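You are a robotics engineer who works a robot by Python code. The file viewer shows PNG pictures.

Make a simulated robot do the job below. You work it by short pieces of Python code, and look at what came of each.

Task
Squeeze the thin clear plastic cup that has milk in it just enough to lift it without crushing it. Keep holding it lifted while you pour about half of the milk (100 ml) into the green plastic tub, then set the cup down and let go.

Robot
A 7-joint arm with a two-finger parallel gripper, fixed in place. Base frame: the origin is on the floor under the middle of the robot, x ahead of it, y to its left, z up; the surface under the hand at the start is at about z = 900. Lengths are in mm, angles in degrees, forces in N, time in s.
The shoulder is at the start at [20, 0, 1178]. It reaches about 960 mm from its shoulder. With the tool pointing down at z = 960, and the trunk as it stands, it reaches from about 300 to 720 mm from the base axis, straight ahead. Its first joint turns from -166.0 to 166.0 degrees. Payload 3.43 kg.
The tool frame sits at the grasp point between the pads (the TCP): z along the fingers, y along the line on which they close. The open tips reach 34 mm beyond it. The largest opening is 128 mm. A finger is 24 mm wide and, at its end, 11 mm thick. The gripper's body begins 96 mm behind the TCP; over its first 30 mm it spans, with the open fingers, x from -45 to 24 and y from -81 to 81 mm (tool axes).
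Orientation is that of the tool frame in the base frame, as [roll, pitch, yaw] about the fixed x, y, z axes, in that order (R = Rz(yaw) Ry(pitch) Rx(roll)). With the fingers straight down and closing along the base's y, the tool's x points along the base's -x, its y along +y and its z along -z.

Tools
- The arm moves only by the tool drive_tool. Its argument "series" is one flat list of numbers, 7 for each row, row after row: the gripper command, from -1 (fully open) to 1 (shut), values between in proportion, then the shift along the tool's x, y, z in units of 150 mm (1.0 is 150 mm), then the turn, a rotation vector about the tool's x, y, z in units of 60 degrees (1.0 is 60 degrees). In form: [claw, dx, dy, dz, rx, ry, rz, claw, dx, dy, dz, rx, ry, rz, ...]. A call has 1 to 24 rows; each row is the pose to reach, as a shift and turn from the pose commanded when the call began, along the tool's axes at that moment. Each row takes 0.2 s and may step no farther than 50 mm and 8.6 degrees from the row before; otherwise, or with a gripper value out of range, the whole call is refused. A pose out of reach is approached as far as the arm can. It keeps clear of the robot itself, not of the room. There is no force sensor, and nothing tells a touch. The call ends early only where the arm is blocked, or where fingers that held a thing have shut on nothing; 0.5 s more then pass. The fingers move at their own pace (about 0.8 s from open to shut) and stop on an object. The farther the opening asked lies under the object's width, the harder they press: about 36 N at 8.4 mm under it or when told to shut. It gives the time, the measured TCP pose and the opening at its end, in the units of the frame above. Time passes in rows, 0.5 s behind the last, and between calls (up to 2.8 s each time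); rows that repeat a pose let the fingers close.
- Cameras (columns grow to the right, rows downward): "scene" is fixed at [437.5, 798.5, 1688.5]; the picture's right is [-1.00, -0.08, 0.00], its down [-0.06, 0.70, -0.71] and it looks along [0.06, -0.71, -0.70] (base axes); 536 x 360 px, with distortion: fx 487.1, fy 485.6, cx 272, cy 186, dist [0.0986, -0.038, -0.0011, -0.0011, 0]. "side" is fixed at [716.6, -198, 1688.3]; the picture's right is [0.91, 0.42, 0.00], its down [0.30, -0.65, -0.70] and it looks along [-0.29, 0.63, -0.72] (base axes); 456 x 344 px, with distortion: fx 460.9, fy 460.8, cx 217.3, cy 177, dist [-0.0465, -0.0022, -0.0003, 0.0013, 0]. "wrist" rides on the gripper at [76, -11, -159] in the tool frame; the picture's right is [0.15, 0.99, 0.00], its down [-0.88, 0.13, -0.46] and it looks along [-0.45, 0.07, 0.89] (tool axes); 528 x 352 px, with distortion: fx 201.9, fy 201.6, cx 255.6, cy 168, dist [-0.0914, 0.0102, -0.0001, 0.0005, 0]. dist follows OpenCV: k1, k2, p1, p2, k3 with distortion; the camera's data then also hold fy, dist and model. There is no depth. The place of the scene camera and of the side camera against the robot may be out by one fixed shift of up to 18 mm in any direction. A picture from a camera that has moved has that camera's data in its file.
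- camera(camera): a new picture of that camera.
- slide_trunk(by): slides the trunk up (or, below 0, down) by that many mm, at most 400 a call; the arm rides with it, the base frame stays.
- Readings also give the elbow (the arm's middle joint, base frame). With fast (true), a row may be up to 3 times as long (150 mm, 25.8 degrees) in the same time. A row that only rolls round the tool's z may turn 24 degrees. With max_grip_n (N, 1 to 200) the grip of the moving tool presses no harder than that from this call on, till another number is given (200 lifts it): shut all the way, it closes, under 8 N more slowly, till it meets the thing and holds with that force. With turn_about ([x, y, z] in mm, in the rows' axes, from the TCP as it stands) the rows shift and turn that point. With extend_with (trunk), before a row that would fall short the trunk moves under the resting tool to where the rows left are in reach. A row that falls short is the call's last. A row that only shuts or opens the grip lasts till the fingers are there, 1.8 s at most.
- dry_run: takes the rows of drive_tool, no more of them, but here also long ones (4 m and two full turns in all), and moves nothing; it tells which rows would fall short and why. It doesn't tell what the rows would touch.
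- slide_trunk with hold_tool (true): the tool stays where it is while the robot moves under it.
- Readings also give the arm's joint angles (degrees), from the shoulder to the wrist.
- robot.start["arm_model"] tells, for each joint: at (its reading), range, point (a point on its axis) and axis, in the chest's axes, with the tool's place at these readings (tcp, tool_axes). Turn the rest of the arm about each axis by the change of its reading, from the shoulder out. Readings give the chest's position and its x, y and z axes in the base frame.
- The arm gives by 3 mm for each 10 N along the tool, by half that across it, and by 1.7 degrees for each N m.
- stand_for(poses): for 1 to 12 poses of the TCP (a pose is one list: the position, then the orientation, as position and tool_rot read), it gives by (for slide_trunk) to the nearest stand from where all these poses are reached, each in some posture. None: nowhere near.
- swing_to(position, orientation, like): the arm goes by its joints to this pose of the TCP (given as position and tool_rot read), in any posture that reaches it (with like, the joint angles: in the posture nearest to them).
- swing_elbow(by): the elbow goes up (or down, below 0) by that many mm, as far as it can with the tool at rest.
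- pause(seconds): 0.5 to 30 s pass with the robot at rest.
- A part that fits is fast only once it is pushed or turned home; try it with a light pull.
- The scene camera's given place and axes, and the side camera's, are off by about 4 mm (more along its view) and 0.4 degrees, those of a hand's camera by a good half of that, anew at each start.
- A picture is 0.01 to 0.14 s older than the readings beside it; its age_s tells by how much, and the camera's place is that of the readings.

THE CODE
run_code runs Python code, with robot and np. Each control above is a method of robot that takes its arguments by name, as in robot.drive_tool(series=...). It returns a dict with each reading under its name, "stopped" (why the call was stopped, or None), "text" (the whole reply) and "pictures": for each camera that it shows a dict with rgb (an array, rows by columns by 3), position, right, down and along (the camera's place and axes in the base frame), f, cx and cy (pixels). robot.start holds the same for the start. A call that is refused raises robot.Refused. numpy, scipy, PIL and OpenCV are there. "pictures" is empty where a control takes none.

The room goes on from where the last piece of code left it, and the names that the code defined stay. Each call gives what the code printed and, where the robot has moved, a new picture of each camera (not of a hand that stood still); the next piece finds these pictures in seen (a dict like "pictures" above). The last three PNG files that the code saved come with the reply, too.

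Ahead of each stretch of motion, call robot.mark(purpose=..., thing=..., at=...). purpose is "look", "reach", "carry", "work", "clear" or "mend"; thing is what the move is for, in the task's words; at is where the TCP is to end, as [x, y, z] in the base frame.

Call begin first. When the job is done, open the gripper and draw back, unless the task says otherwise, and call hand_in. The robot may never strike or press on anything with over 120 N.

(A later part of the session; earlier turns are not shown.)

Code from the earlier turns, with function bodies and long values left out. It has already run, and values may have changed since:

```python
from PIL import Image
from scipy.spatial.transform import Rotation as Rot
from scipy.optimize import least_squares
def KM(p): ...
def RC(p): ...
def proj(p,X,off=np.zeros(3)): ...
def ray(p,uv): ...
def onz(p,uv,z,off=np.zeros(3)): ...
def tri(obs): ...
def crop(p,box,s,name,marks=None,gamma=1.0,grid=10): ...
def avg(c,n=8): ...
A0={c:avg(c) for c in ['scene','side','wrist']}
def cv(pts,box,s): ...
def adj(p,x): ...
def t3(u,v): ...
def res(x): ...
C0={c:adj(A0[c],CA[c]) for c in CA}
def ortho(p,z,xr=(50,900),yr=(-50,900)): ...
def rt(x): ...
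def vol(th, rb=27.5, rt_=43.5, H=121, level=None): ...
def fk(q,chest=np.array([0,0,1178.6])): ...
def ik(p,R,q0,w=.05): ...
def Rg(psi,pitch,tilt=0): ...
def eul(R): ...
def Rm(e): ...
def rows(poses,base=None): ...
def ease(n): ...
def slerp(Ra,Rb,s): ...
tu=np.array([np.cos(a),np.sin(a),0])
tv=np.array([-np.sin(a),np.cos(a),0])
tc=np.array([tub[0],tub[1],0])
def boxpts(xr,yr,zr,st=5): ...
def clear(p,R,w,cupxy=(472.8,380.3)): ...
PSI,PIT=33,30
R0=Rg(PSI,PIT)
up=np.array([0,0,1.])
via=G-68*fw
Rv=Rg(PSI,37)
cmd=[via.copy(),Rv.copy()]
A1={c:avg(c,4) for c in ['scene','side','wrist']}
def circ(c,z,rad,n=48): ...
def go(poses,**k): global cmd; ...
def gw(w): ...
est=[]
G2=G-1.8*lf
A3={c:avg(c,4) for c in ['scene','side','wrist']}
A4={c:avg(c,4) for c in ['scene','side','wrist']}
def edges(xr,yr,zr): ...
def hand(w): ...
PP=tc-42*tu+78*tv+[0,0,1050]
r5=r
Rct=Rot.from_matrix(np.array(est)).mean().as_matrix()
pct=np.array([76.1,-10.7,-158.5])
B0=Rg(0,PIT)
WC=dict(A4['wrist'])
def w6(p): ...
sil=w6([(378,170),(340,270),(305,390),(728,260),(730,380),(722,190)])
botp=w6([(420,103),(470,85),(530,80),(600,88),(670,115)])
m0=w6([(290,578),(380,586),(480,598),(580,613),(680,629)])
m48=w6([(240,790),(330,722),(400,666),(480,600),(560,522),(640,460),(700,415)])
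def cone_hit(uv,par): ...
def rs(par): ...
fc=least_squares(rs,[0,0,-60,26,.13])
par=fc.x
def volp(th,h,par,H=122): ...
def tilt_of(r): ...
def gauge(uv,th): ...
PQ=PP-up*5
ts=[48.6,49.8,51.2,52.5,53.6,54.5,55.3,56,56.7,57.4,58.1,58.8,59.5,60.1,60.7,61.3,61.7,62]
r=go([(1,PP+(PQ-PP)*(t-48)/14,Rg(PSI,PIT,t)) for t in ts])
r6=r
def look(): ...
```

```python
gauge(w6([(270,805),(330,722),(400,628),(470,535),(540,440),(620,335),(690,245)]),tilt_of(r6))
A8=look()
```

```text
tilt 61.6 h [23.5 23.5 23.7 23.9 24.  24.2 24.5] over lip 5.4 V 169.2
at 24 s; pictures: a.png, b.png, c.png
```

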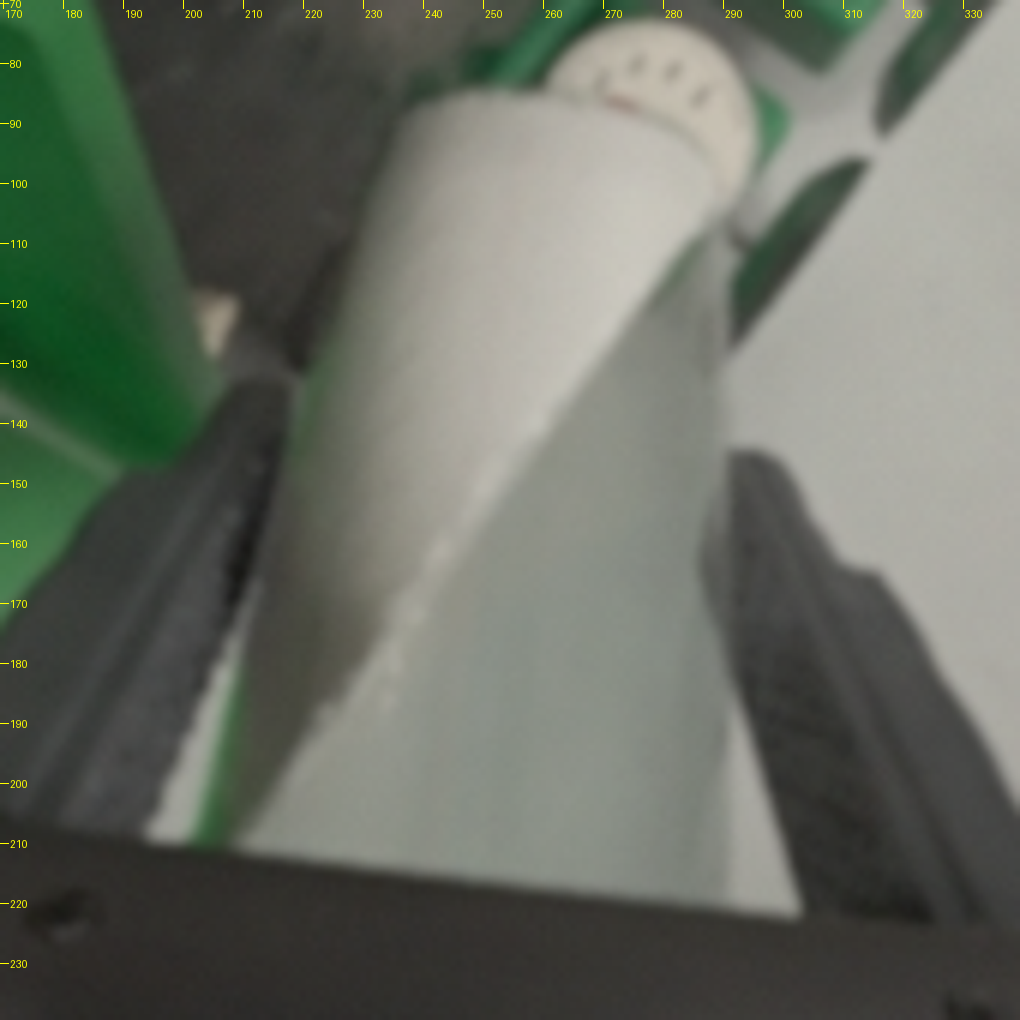

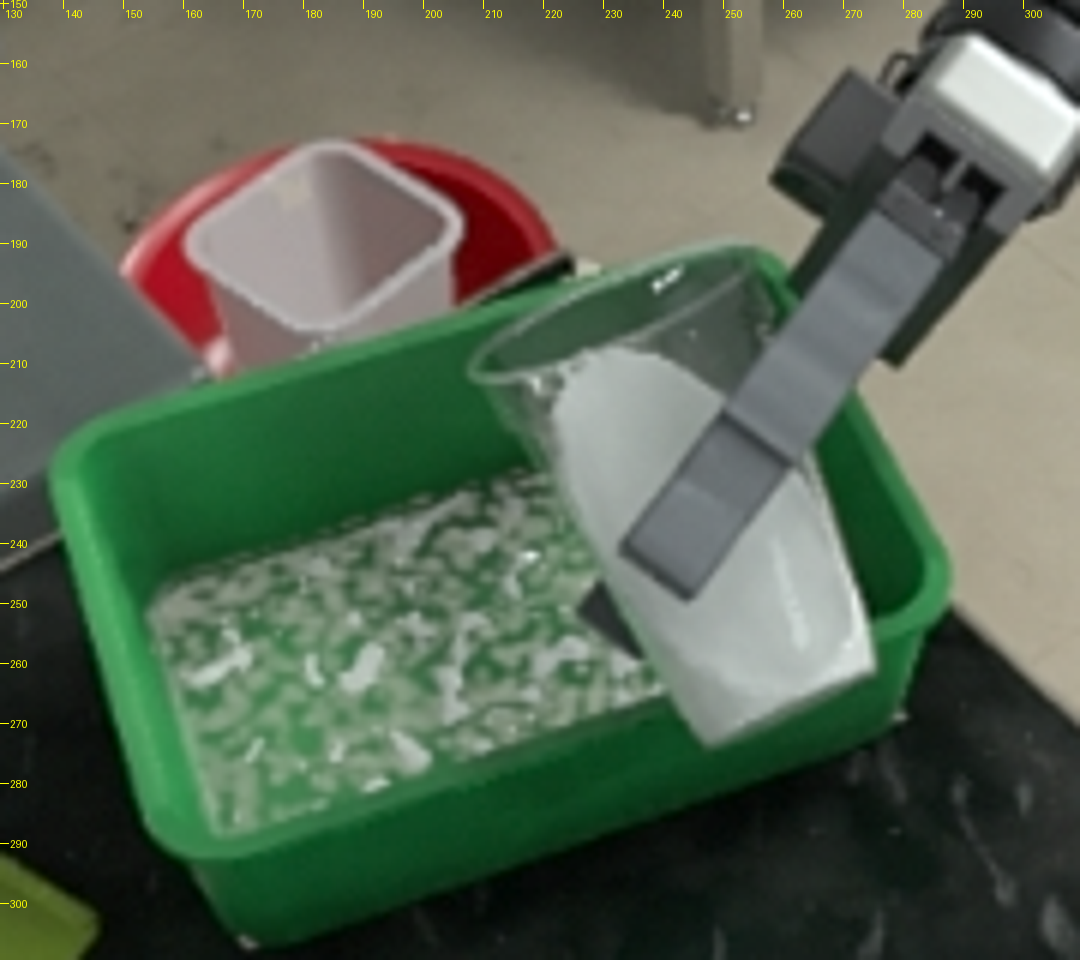

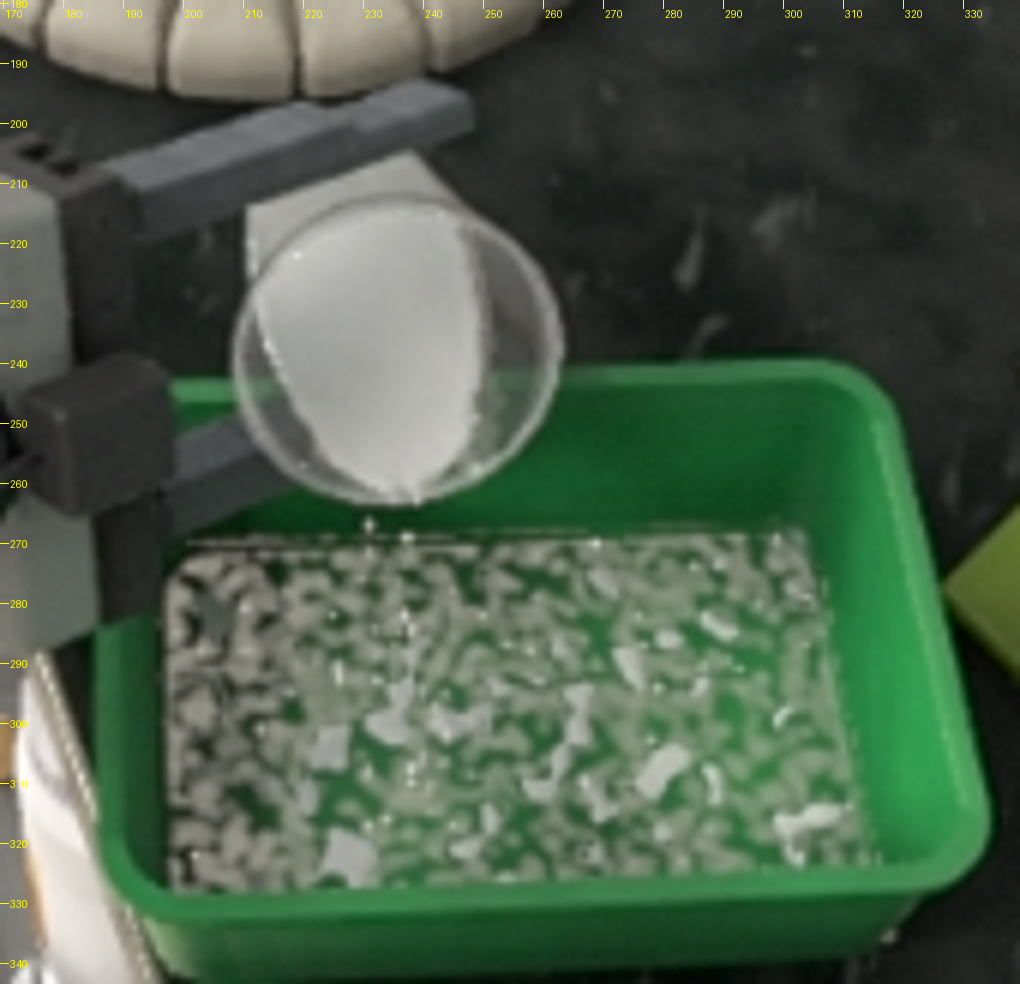

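```python
gauge(w6([(268,803),(325,720),(392,625),(462,530),(535,435),(618,333),(685,245)]),tilt_of(r6))
def lip(t): t=np.radians(t);return 122*np.cos(t)-(par[3]+par[4]*122)*np.sin(t)
print([(t,round(volp(t,lip(t)+5,par))) for t in (66,67,68,69,70)])
ts=[62.3,62.8,63.4,64,64.6,65.2,65.8,66.4,66.9,67.4,67.8,68]
r=go([(1,PQ,Rg(PSI,PIT,t)) for t in ts]);r9=r
A9=look()
```

```text
tilt 61.6 h [23.1 22.9 22.7 22.8 23.1 23.9 24. ] over lip 4.7 V 163.9
[(66, 125), (67, 116), (68, 107), (69, 98), (70, 89)]
t: 29.6
position: [520.4, 279.6, 1046.8]
tool_rot: [101.6, 19.0, 155.1]
grip_width: 72.3
joint angles: [7.7, 43.8, 19.3, 124.2, -57.8, -60.6, 74.8]
elbow: [295.3, -23.7, 1414.7]
joints allow a turn about the tool's z of: [270.0, -340.0]
trunk travel left (down, up): [-242.0, 83.0]
chest position: [0.2, 0.5, 1178.6]
chest axes: [[1.0, 0.0, -0.0001], [0.0, 1.0, -0.0001], [0.0001, 0.0001, 1.0]]
cmd [ 519.3  280.  1045. ] [101.4  18.9 154.9]
at 30 s; pictures: scene, wrist, side, a.png, b.png, c.png
```

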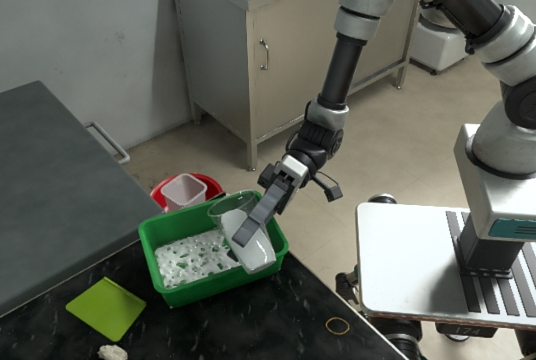

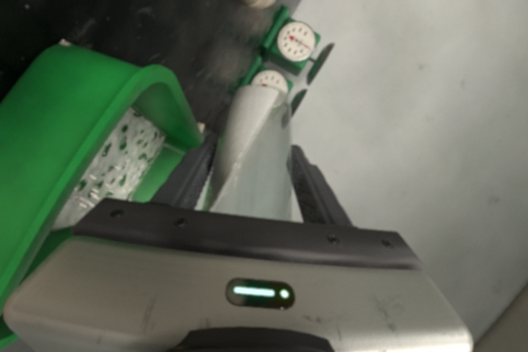

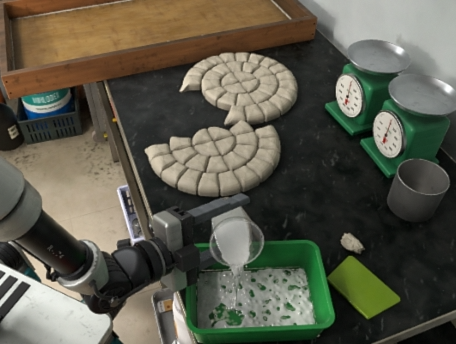

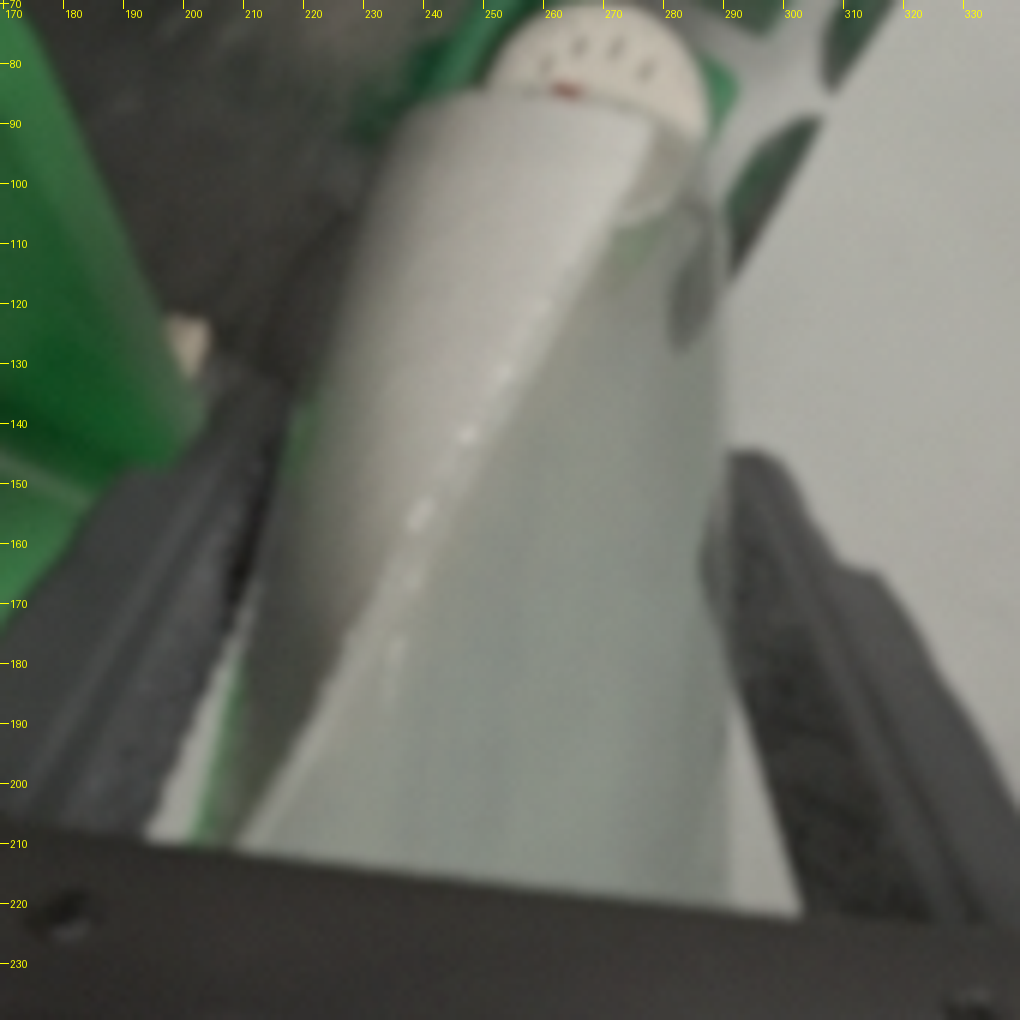

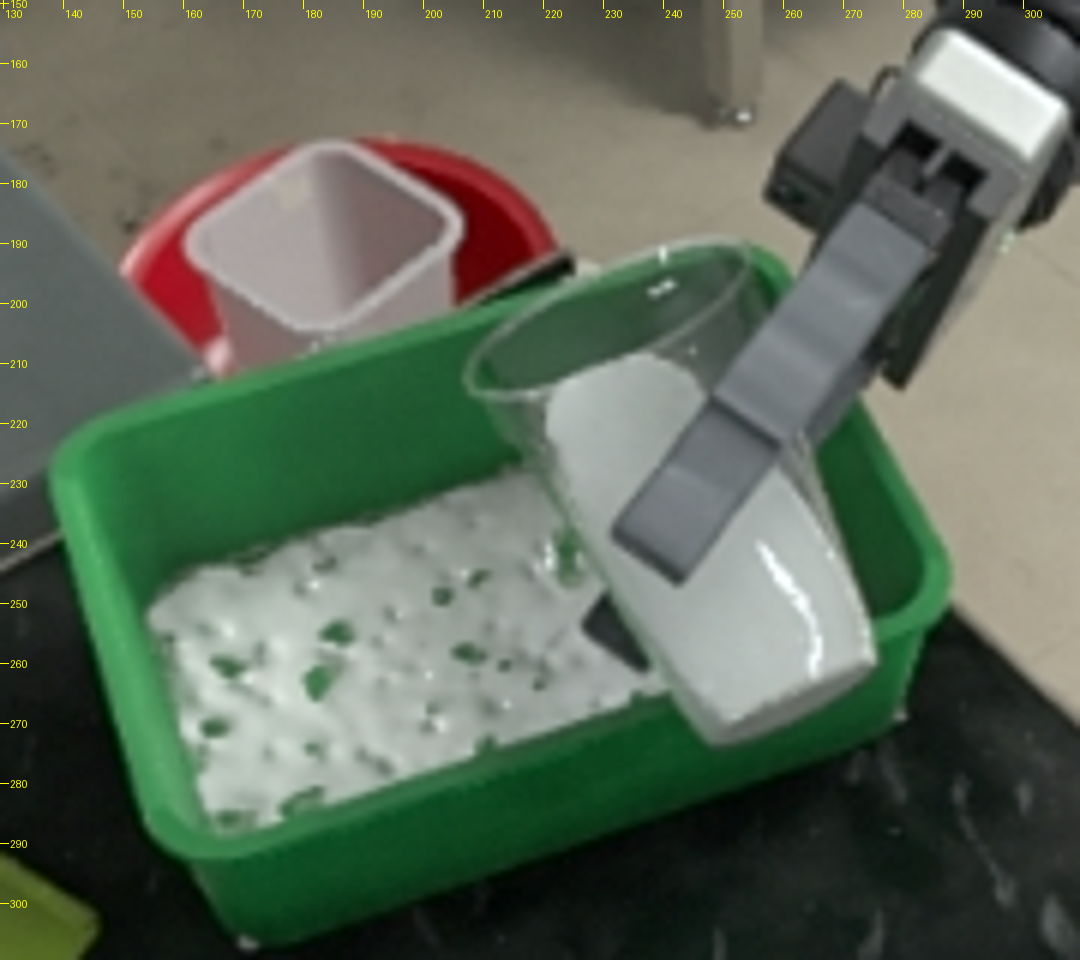

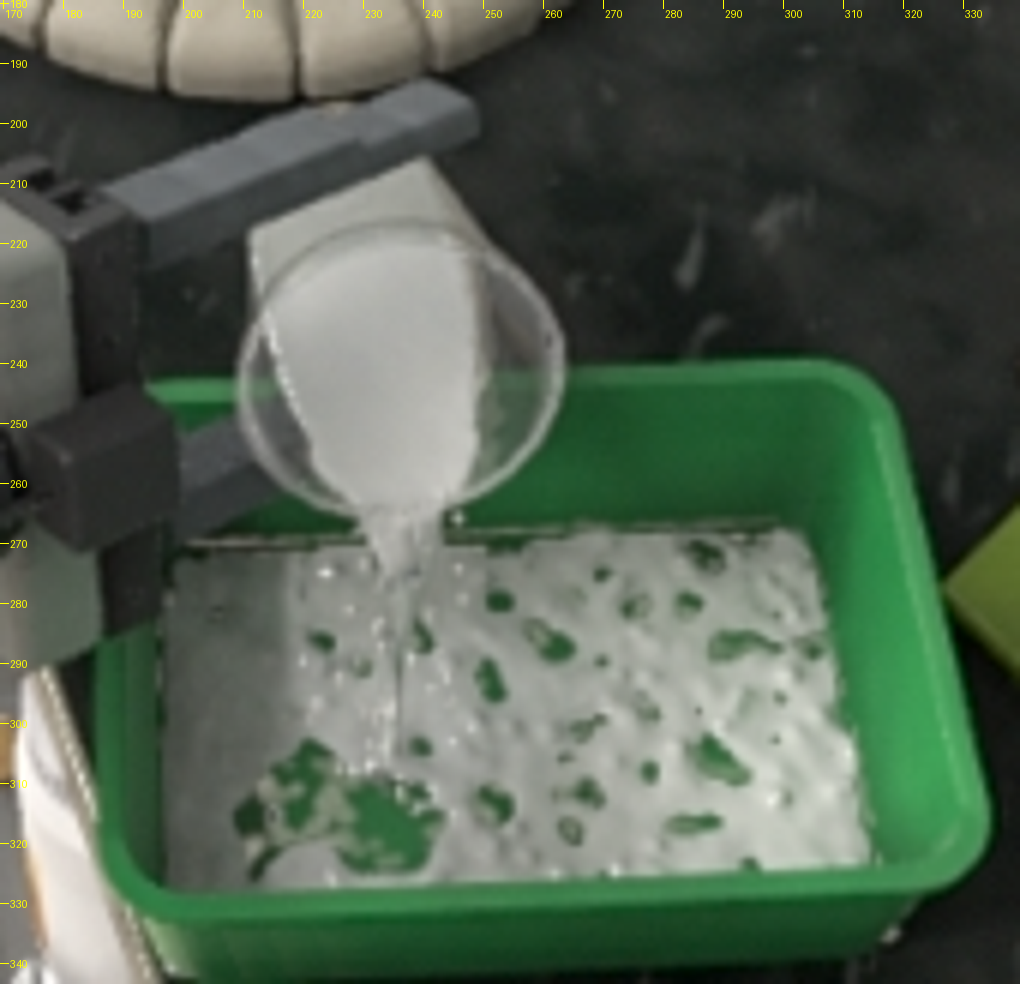

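```python
gauge(w6([(262,803),(310,715),(357,620),(410,525),(470,430),(535,330),(600,225),(640,150)]),tilt_of(r9))
A10=look()
def surf(th,V):
    from scipy.optimize import brentq
    h=brentq(lambda h:volp(th,h,par)-V,-40,120);t=np.radians(th);ph=np.linspace(0,2*np.pi,90)
    z=(h-par[3]*np.sin(ph)*np.sin(t))/(np.cos(t)+par[4]*np.sin(ph)*np.sin(t));r=par[3]+par[4]*z
    X=np.c_[r*np.cos(ph),r*np.sin(ph),z];return X[(z>0)&(z<122)&(np.cos(ph)<.1)]+par[:3]
W=avg('wrist',4);th=tilt_of(r9)
crop(np.clip((W['rgb']-70)*1.8,0,255),(190,75,310,225),7,'a.png',marks=[(proj(WC,surf(th,V)),c) for V,c in [(80,'blue'),(100,'red'),(120,'yellow')]])
```

```text
tilt 67.9 h [11.9 11.7 11.  10.8 11.3 12.  12.3 11.7] over lip 7.2 V 124.9
at 33 s; pictures: b.png, c.png, a.png
```

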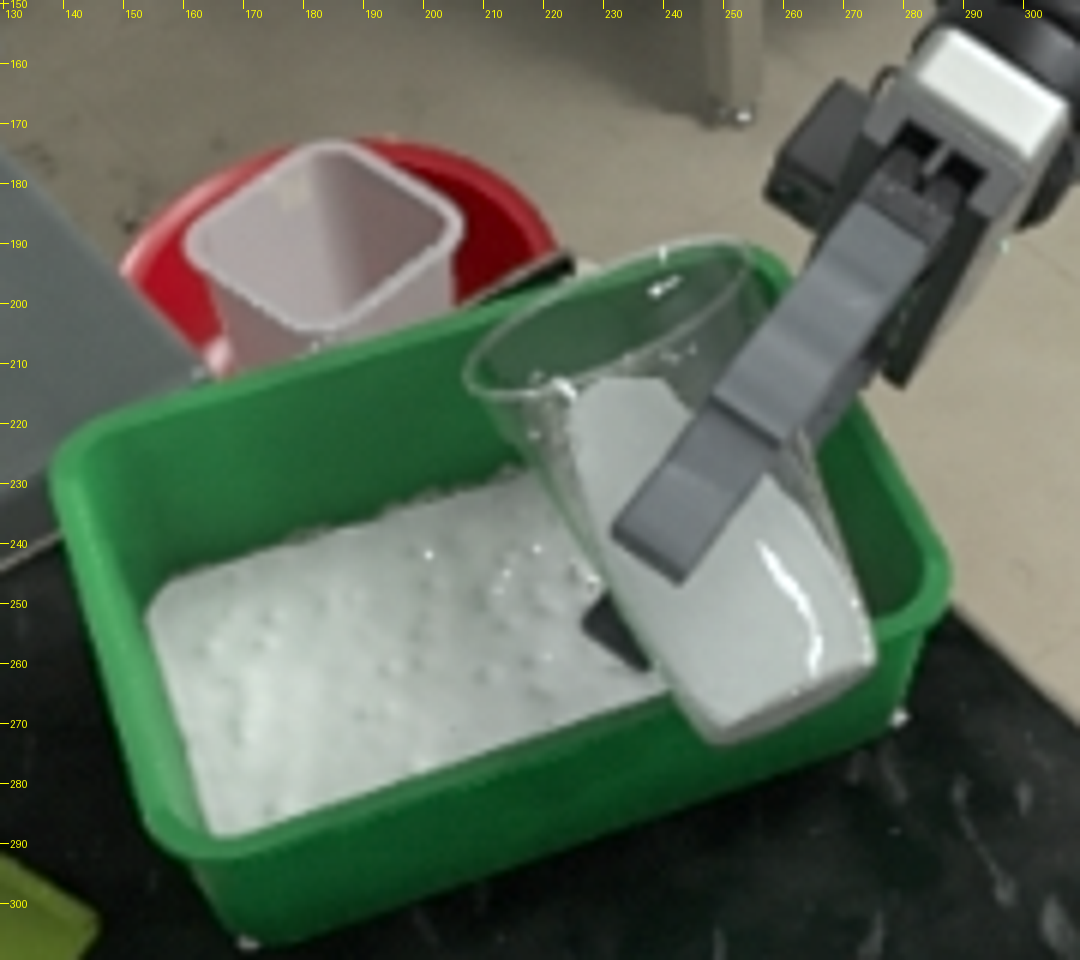

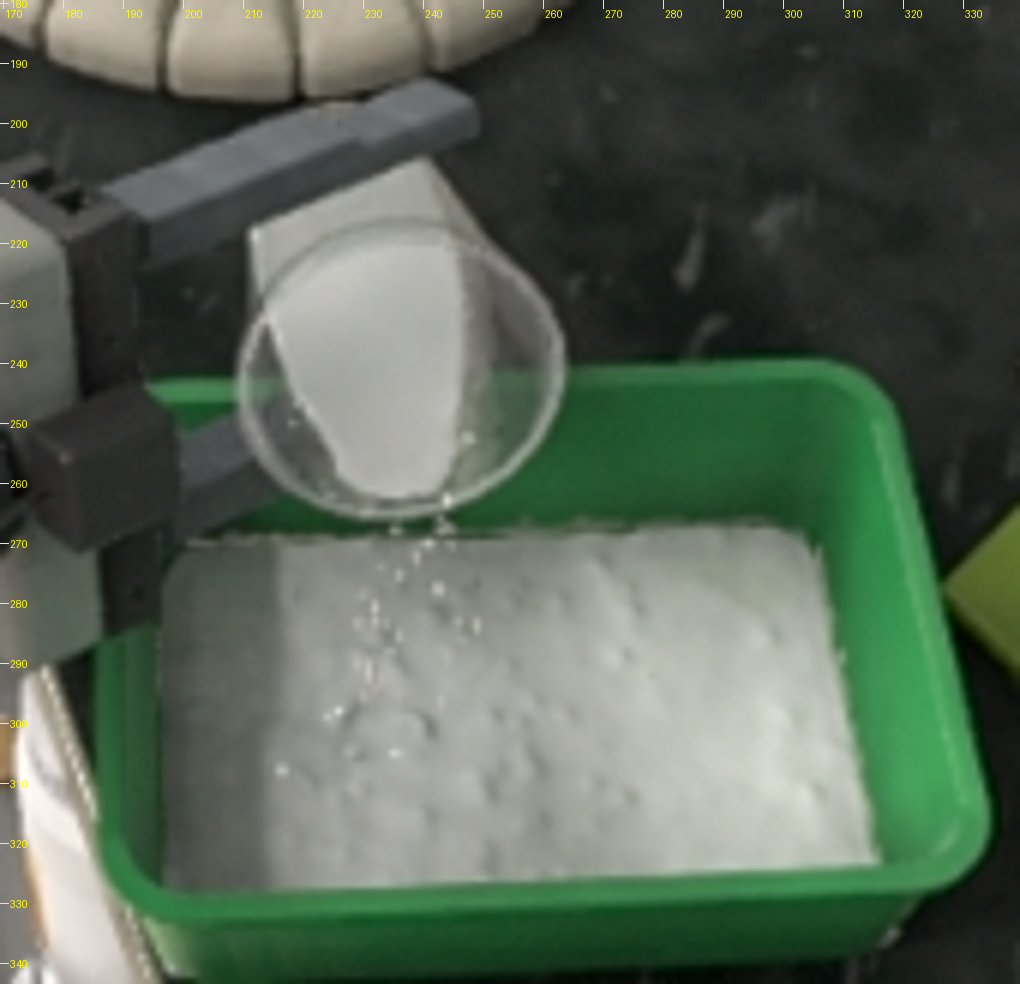

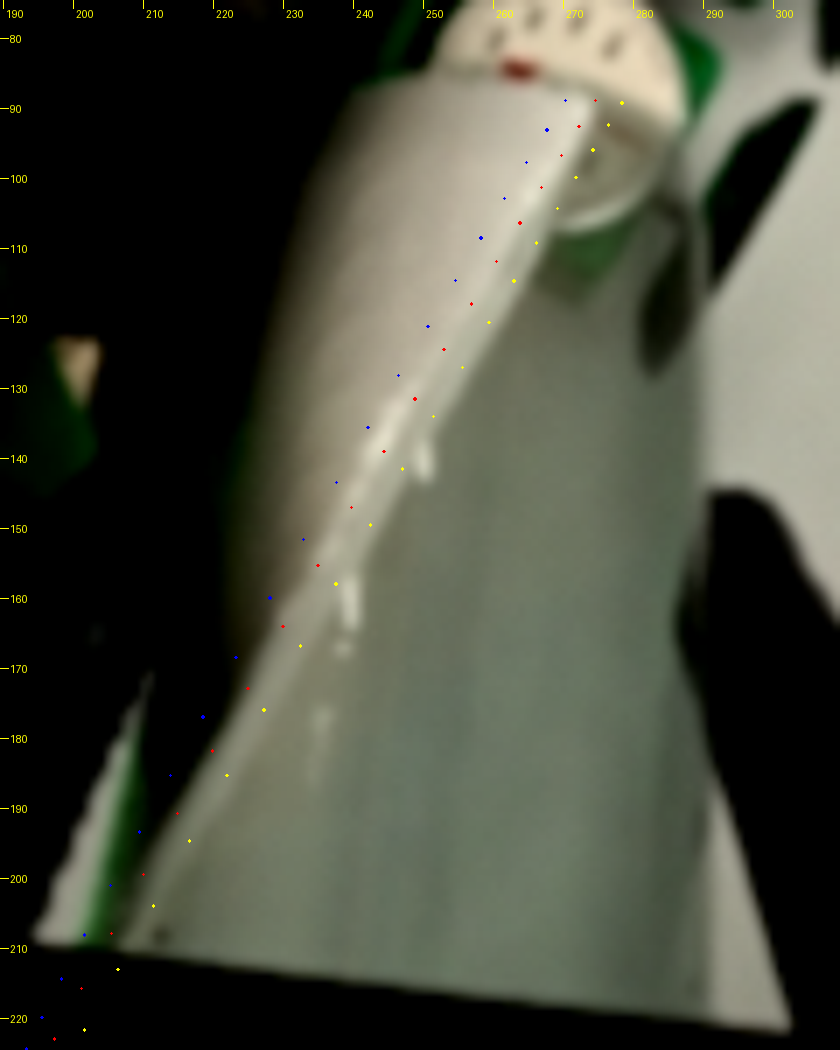

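```python
PU=PQ+up*17+tv*22
robot.mark(purpose='work',thing='right the cup to end the pour',at=[float(v) for v in PU])
ps=[(1,PQ+up*17*min(1,np.sin(min(s/.6,1)*np.pi/2))+tv*22*s*s,Rg(PSI,PIT,68*(1-s))) for s in ease(16)]
print([min(v[1] for v in clear(p,R,72).values()) for g,p,R in ps])
r=go(ps);r11=r
A11=look()
```

```text
[9, 12, 17, 23, 27, 26, 23, 22, 21, 21, 22, 23, 24, 26, 27, 27]
t: 37.1
position: [508.7, 299.7, 1064.1]
tool_rot: [-179.9, 59.9, -146.9]
grip_width: 72.0
joint angles: [-31.0, 24.0, -0.4, 131.7, -3.6, -35.6, 1.8]
elbow: [174.8, 90.7, 1491.7]
joints allow a turn about the tool's z of: [300.0, -300.0]
trunk travel left (down, up): [-242.0, 83.0]
chest position: [0.2, 0.4, 1178.6]
chest axes: [[1.0, 0.0, -0.0001], [0.0, 1.0, 0.0], [0.0001, 0.0, 1.0]]
cmd [ 509.1  299.5 1062. ] [-180.   60. -147.]
at 37 s; pictures: scene, wrist, side, a.png, b.png, c.png
```

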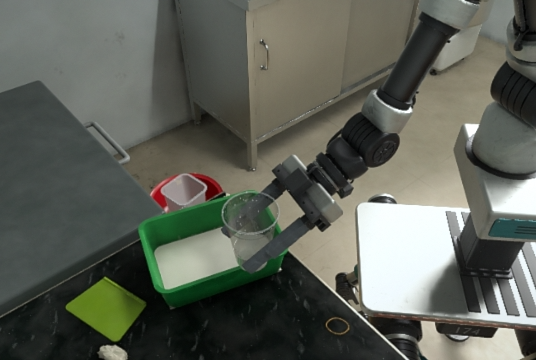

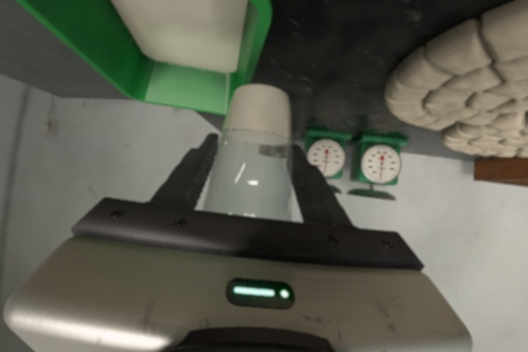

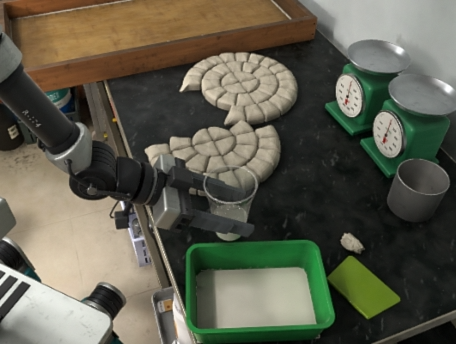

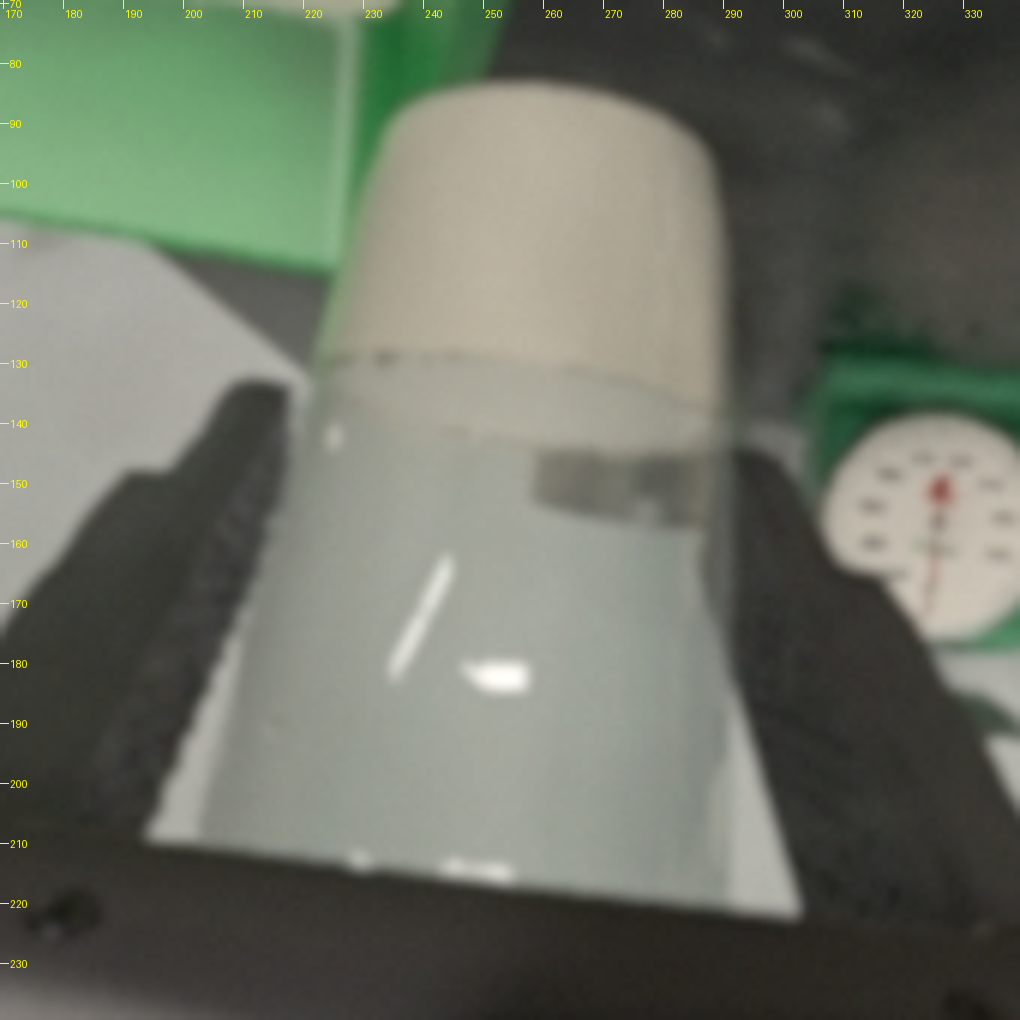

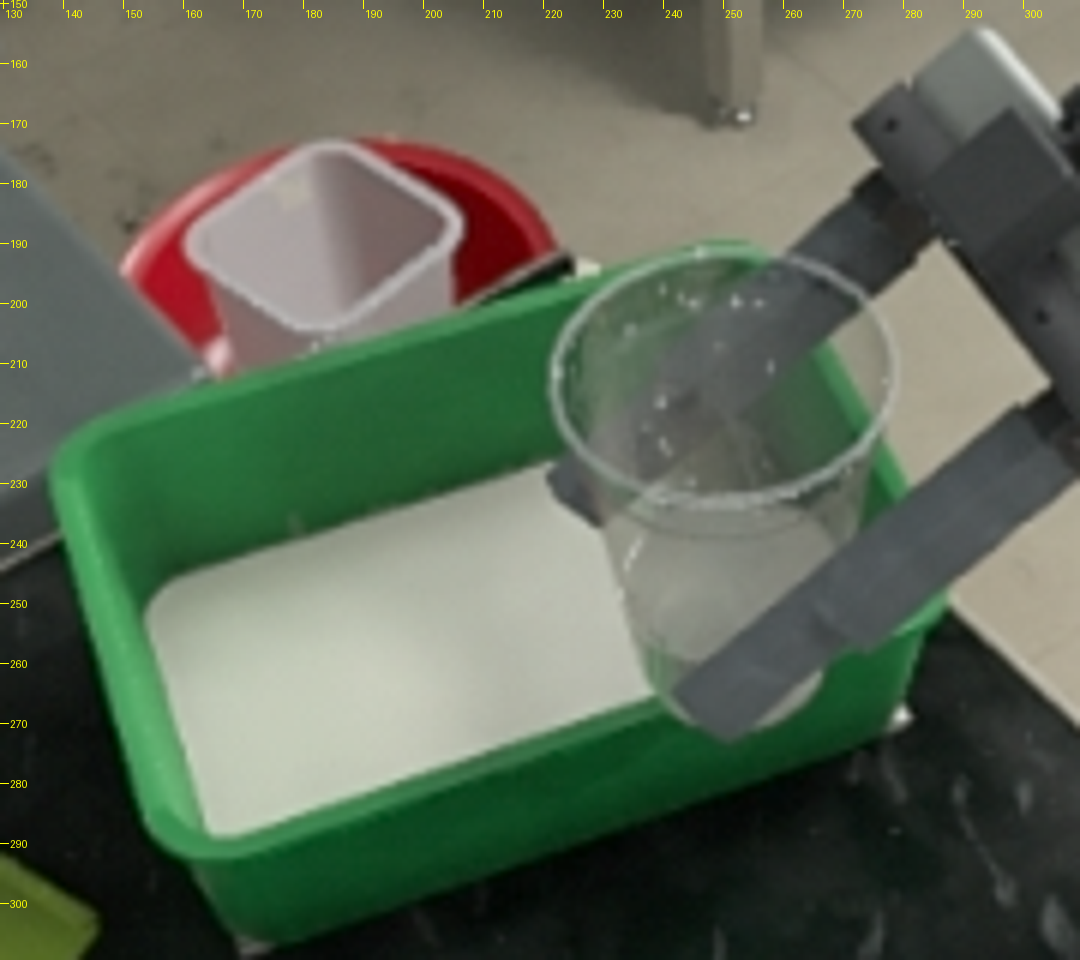

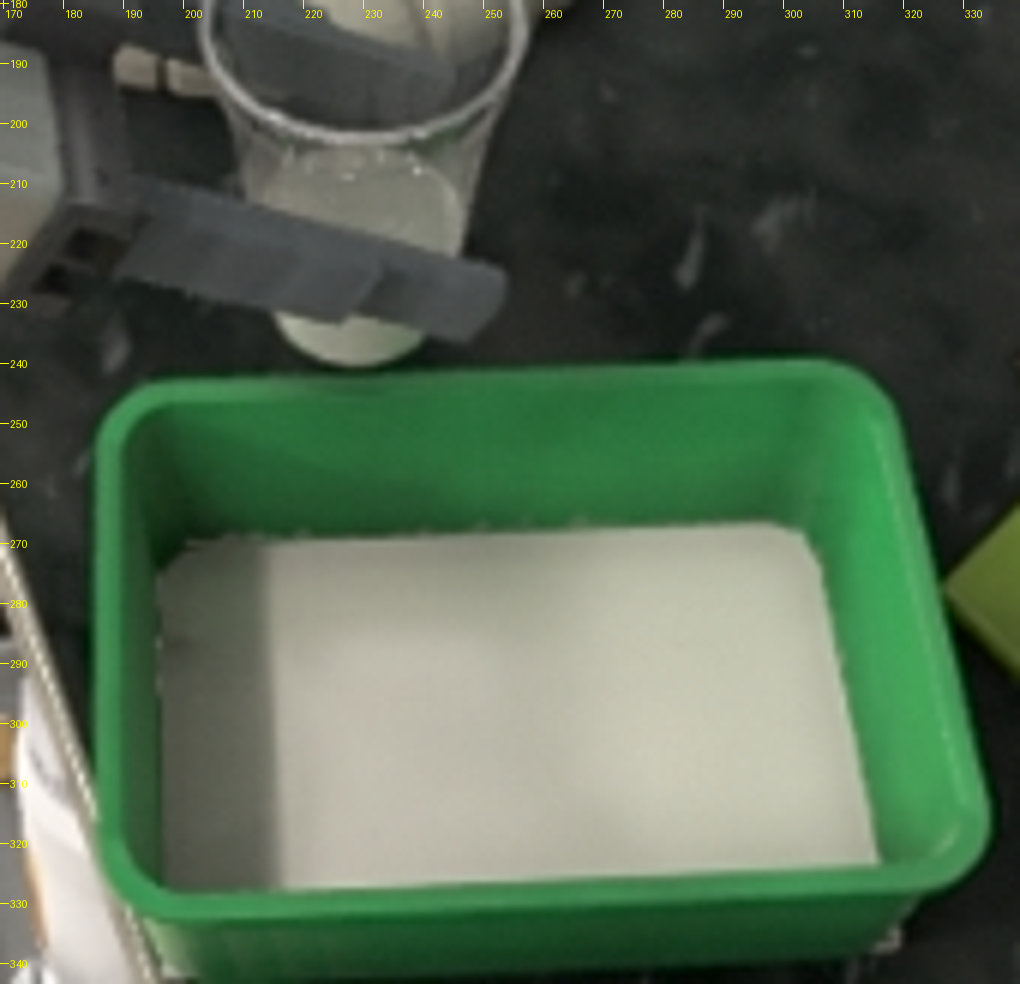

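```python
gauge(w6([(340,360),(385,357),(450,354),(520,360),(610,375),(700,405)]),0);gauge(m0,0)
print('specks (tub frame)',[(((X-tc)@tu).round(),((X-tc)@tv).round()) for X in [onz(C0['scene'],cv([(900,716),(248,945)],(130,150),6),903),onz(C0['side'],cv([(893,940),(168,972)],(170,180),6),903)]])
crop(A11['wrist'],(0,0,528,352),2,'a.png',grid=0)
crop(A9['wrist'],(30,15,130,85),8,'b.png')
```

```text
tilt 0 h [39.1 39.4 39.  39.  39.  39.3] over lip -82.9 V 97.8
tilt 0 h [68.7 68.6 68.7 68.8 68.9] over lip -53.3 V 204.0
specks (tub frame) [(array([-107.,  108.]), array([74., 74.])), (array([ 109., -107.]), array([-74., -74.]))]
at 37 s; pictures: a.png, b.png
```

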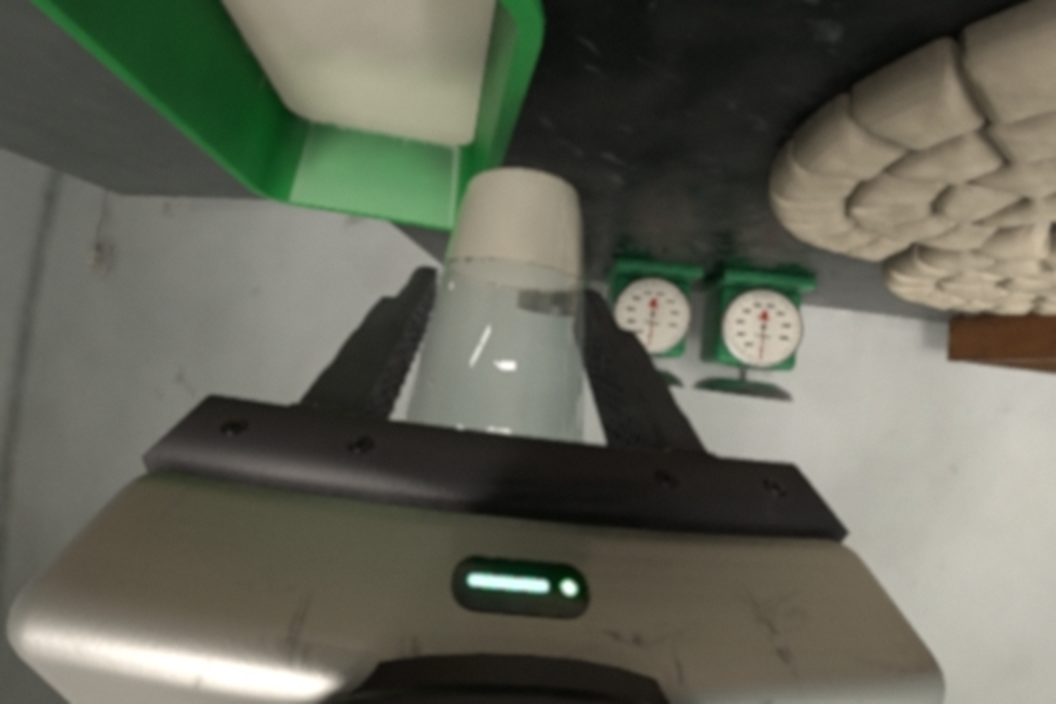

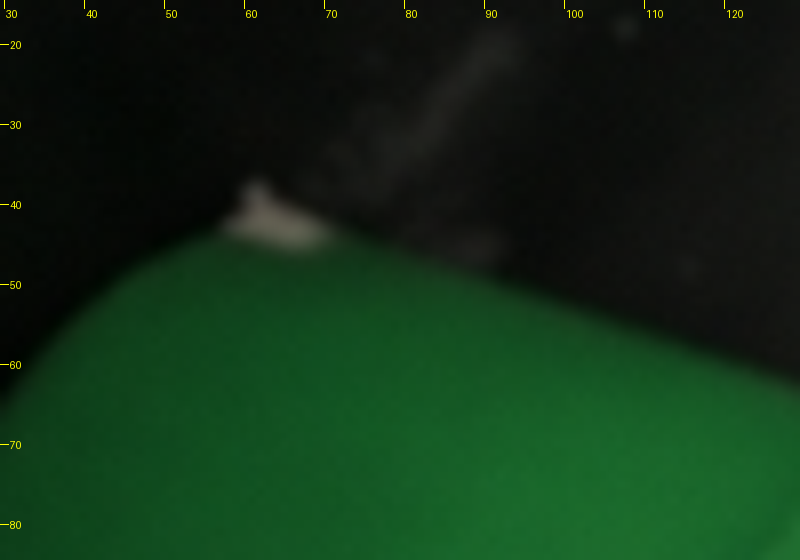

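```python
GD=G2-up*0.8
robot.mark(purpose='carry',thing='thin clear plastic cup with milk',at=[float(v) for v in GD])
p0=cmd[0].copy();c1=np.r_[GD[:2]*.85+p0[:2]*.15,p0[2]];c2=GD+up*85
ss=1-(1-ease(18))**1.25
ps=[(1,(1-s)**3*p0+3*s*(1-s)**2*c1+3*s*s*(1-s)*c2+s**3*GD,R0) for s in ss]
print([(p[2].round(1),min(v[1] for v in clear(p,R,72).values())) for g,p,R in ps])
r=go(ps);r12=r
A12={c:avg(c,2) for c in ['scene','side','wrist']}
def pair(a,b,box,s,name):
    x=crop(a,box,s,None,gamma=.8);y=crop(b,box,s,None,gamma=.8);im=Image.new('RGB',(x.width*2,x.height));im.paste(x,(0,0));im.paste(y,(x.width,0));im.save(name)
pair(A3['wrist'],A12['wrist'],(170,20,400,230),3,'a.png');pair(A3['scene'],A12['scene'],(225,260,315,360),7,'b.png');pair(A3['side'],A12['side'],(190,160,270,245),8,'c.png')
```

```text
[(np.float64(1062.0), 27), (np.float64(1061.9), 27), (np.float64(1061.5), 27), (np.float64(1060.5), 28), (np.float64(1058.6), 33), (np.float64(1055.3), 40), (np.float64(1050.2), 46), (np.float64(1043.3), 52), (np.float64(1034.4), 52), (np.float64(1023.9), 50), (np.float64(1012.1), 47), (np.float64(999.8), 43), (np.float64(987.9), 41), (np.float64(977.3), 31), (np.float64(968.8), 23), (np.float64(962.9), 17), (np.float64(959.9), 14), (np.float64(959.2), 14)]
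t: 40.9
position: [474.1, 378.8, 962.0]
tool_rot: [-179.9, 60.0, -147.0]
grip_width: 72.0
joint angles: [-44.2, 42.1, -0.4, 125.7, 12.6, -47.9, -2.8]
elbow: [213.3, 188.2, 1420.0]
joints allow a turn about the tool's z of: [280.0, -250.0]
trunk travel left (down, up): [-242.0, 83.0]
chest position: [0.1, 0.4, 1178.5]
chest axes: [[1.0, 0.0, 0.0001], [0.0, 1.0, 0.0], [-0.0001, 0.0, 1.0]]
cmd [474.6 379.3 959.2] [-180.   60. -147.]
at 41 s; pictures: scene, wrist, side, a.png, b.png, c.png
```

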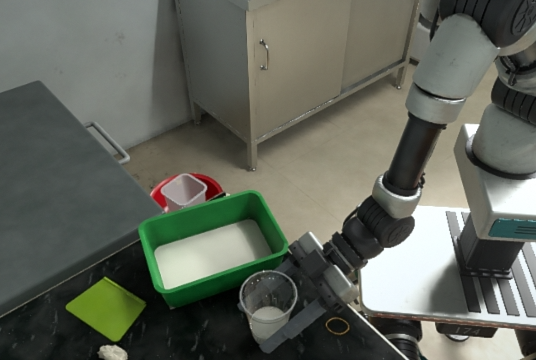

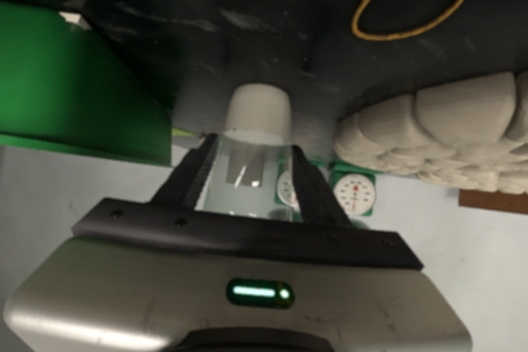

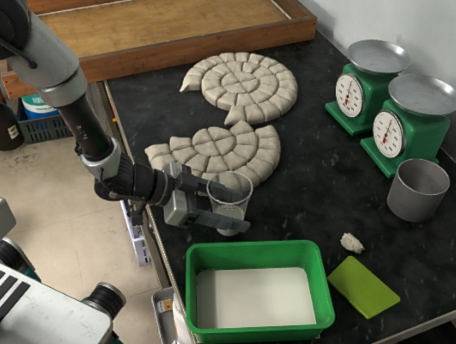

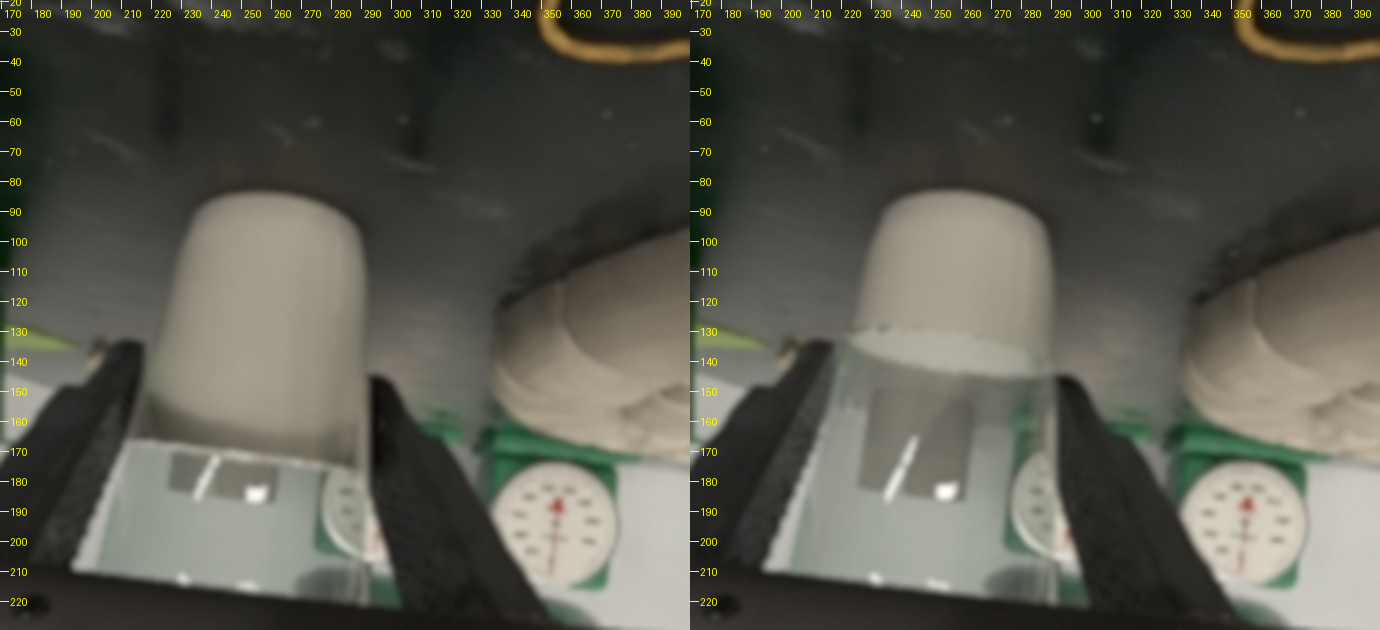

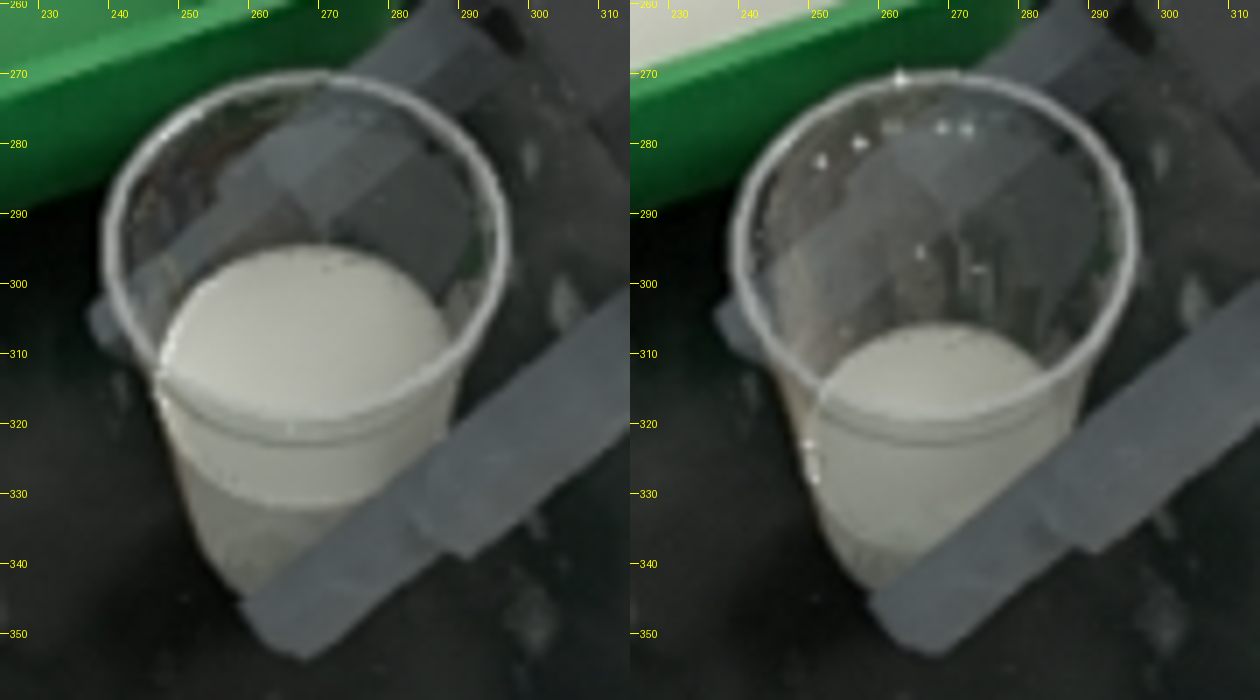

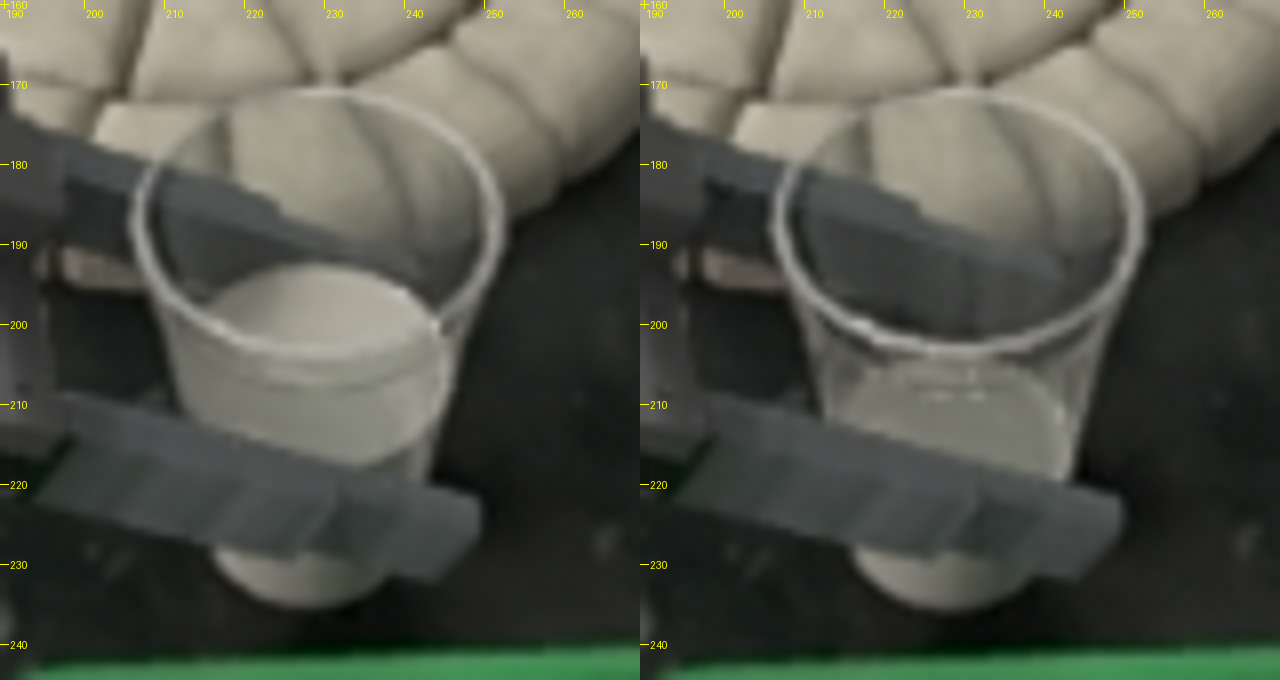

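```python
END=via+up*10
robot.mark(purpose='clear',thing='thin clear plastic cup with milk',at=[float(v) for v in END])
r=go([(gw(106),GD,R0)])
if r['grip_width']>98:
    ctrl=GD-58*R0[:,2]+[0,0,8]
    r=go([(gw(106+22*min(1,2*s)),(1-s)**2*GD+2*s*(1-s)*ctrl+s*s*END,slerp(R0,Rv,s)) for s in ease(10)])
AE={c:avg(c,3) for c in ['scene','side','wrist']}
pair(A0['scene'],AE['scene'],(50,170,370,360),3,'a.png');pair(A0['side'],AE['side'],(130,110,420,344),3,'b.png');pair(A1['wrist'],AE['wrist'],(205,5,315,142),6,'c.png')
```

```text
t: 41.7
position: [473.9, 379.2, 960.4]
tool_rot: [180.0, 60.0, -147.0]
grip_width: 106.1
joint angles: [-44.2, 42.3, -0.3, 125.7, 12.6, -48.1, -2.8]
elbow: [214.5, 184.7, 1420.4]
joints allow a turn about the tool's z of: [280.0, -250.0]
trunk travel left (down, up): [-242.0, 83.0]
chest position: [0.2, 0.4, 1178.4]
chest axes: [[1.0, 0.0, 0.0], [0.0, 1.0, 0.0], [0.0, 0.0, 1.0]]
cmd [474.6 379.3 959.2] [-180.   60. -147.]
t: 44.2
position: [416.2, 343.1, 1109.2]
tool_rot: [179.7, 53.2, -147.3]
grip_width: 128.1
joint angles: [-50.5, 9.9, -5.1, 135.4, 28.4, -19.9, -18.6]
elbow: [83.4, 74.2, 1525.0]
joints allow a turn about the tool's z of: [290.0, -150.0]
trunk travel left (down, up): [-242.0, 83.0]
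chest position: [0.2, 0.4, 1178.4]
chest axes: [[1.0, 0.0, 0.0], [0.0, 1.0, 0.0], [0.0, 0.0, 1.0]]
cmd [ 415.8  343.3 1110. ] [-180.   53. -147.]
at 44 s; pictures: scene, wrist, side, a.png, b.png, c.png
```

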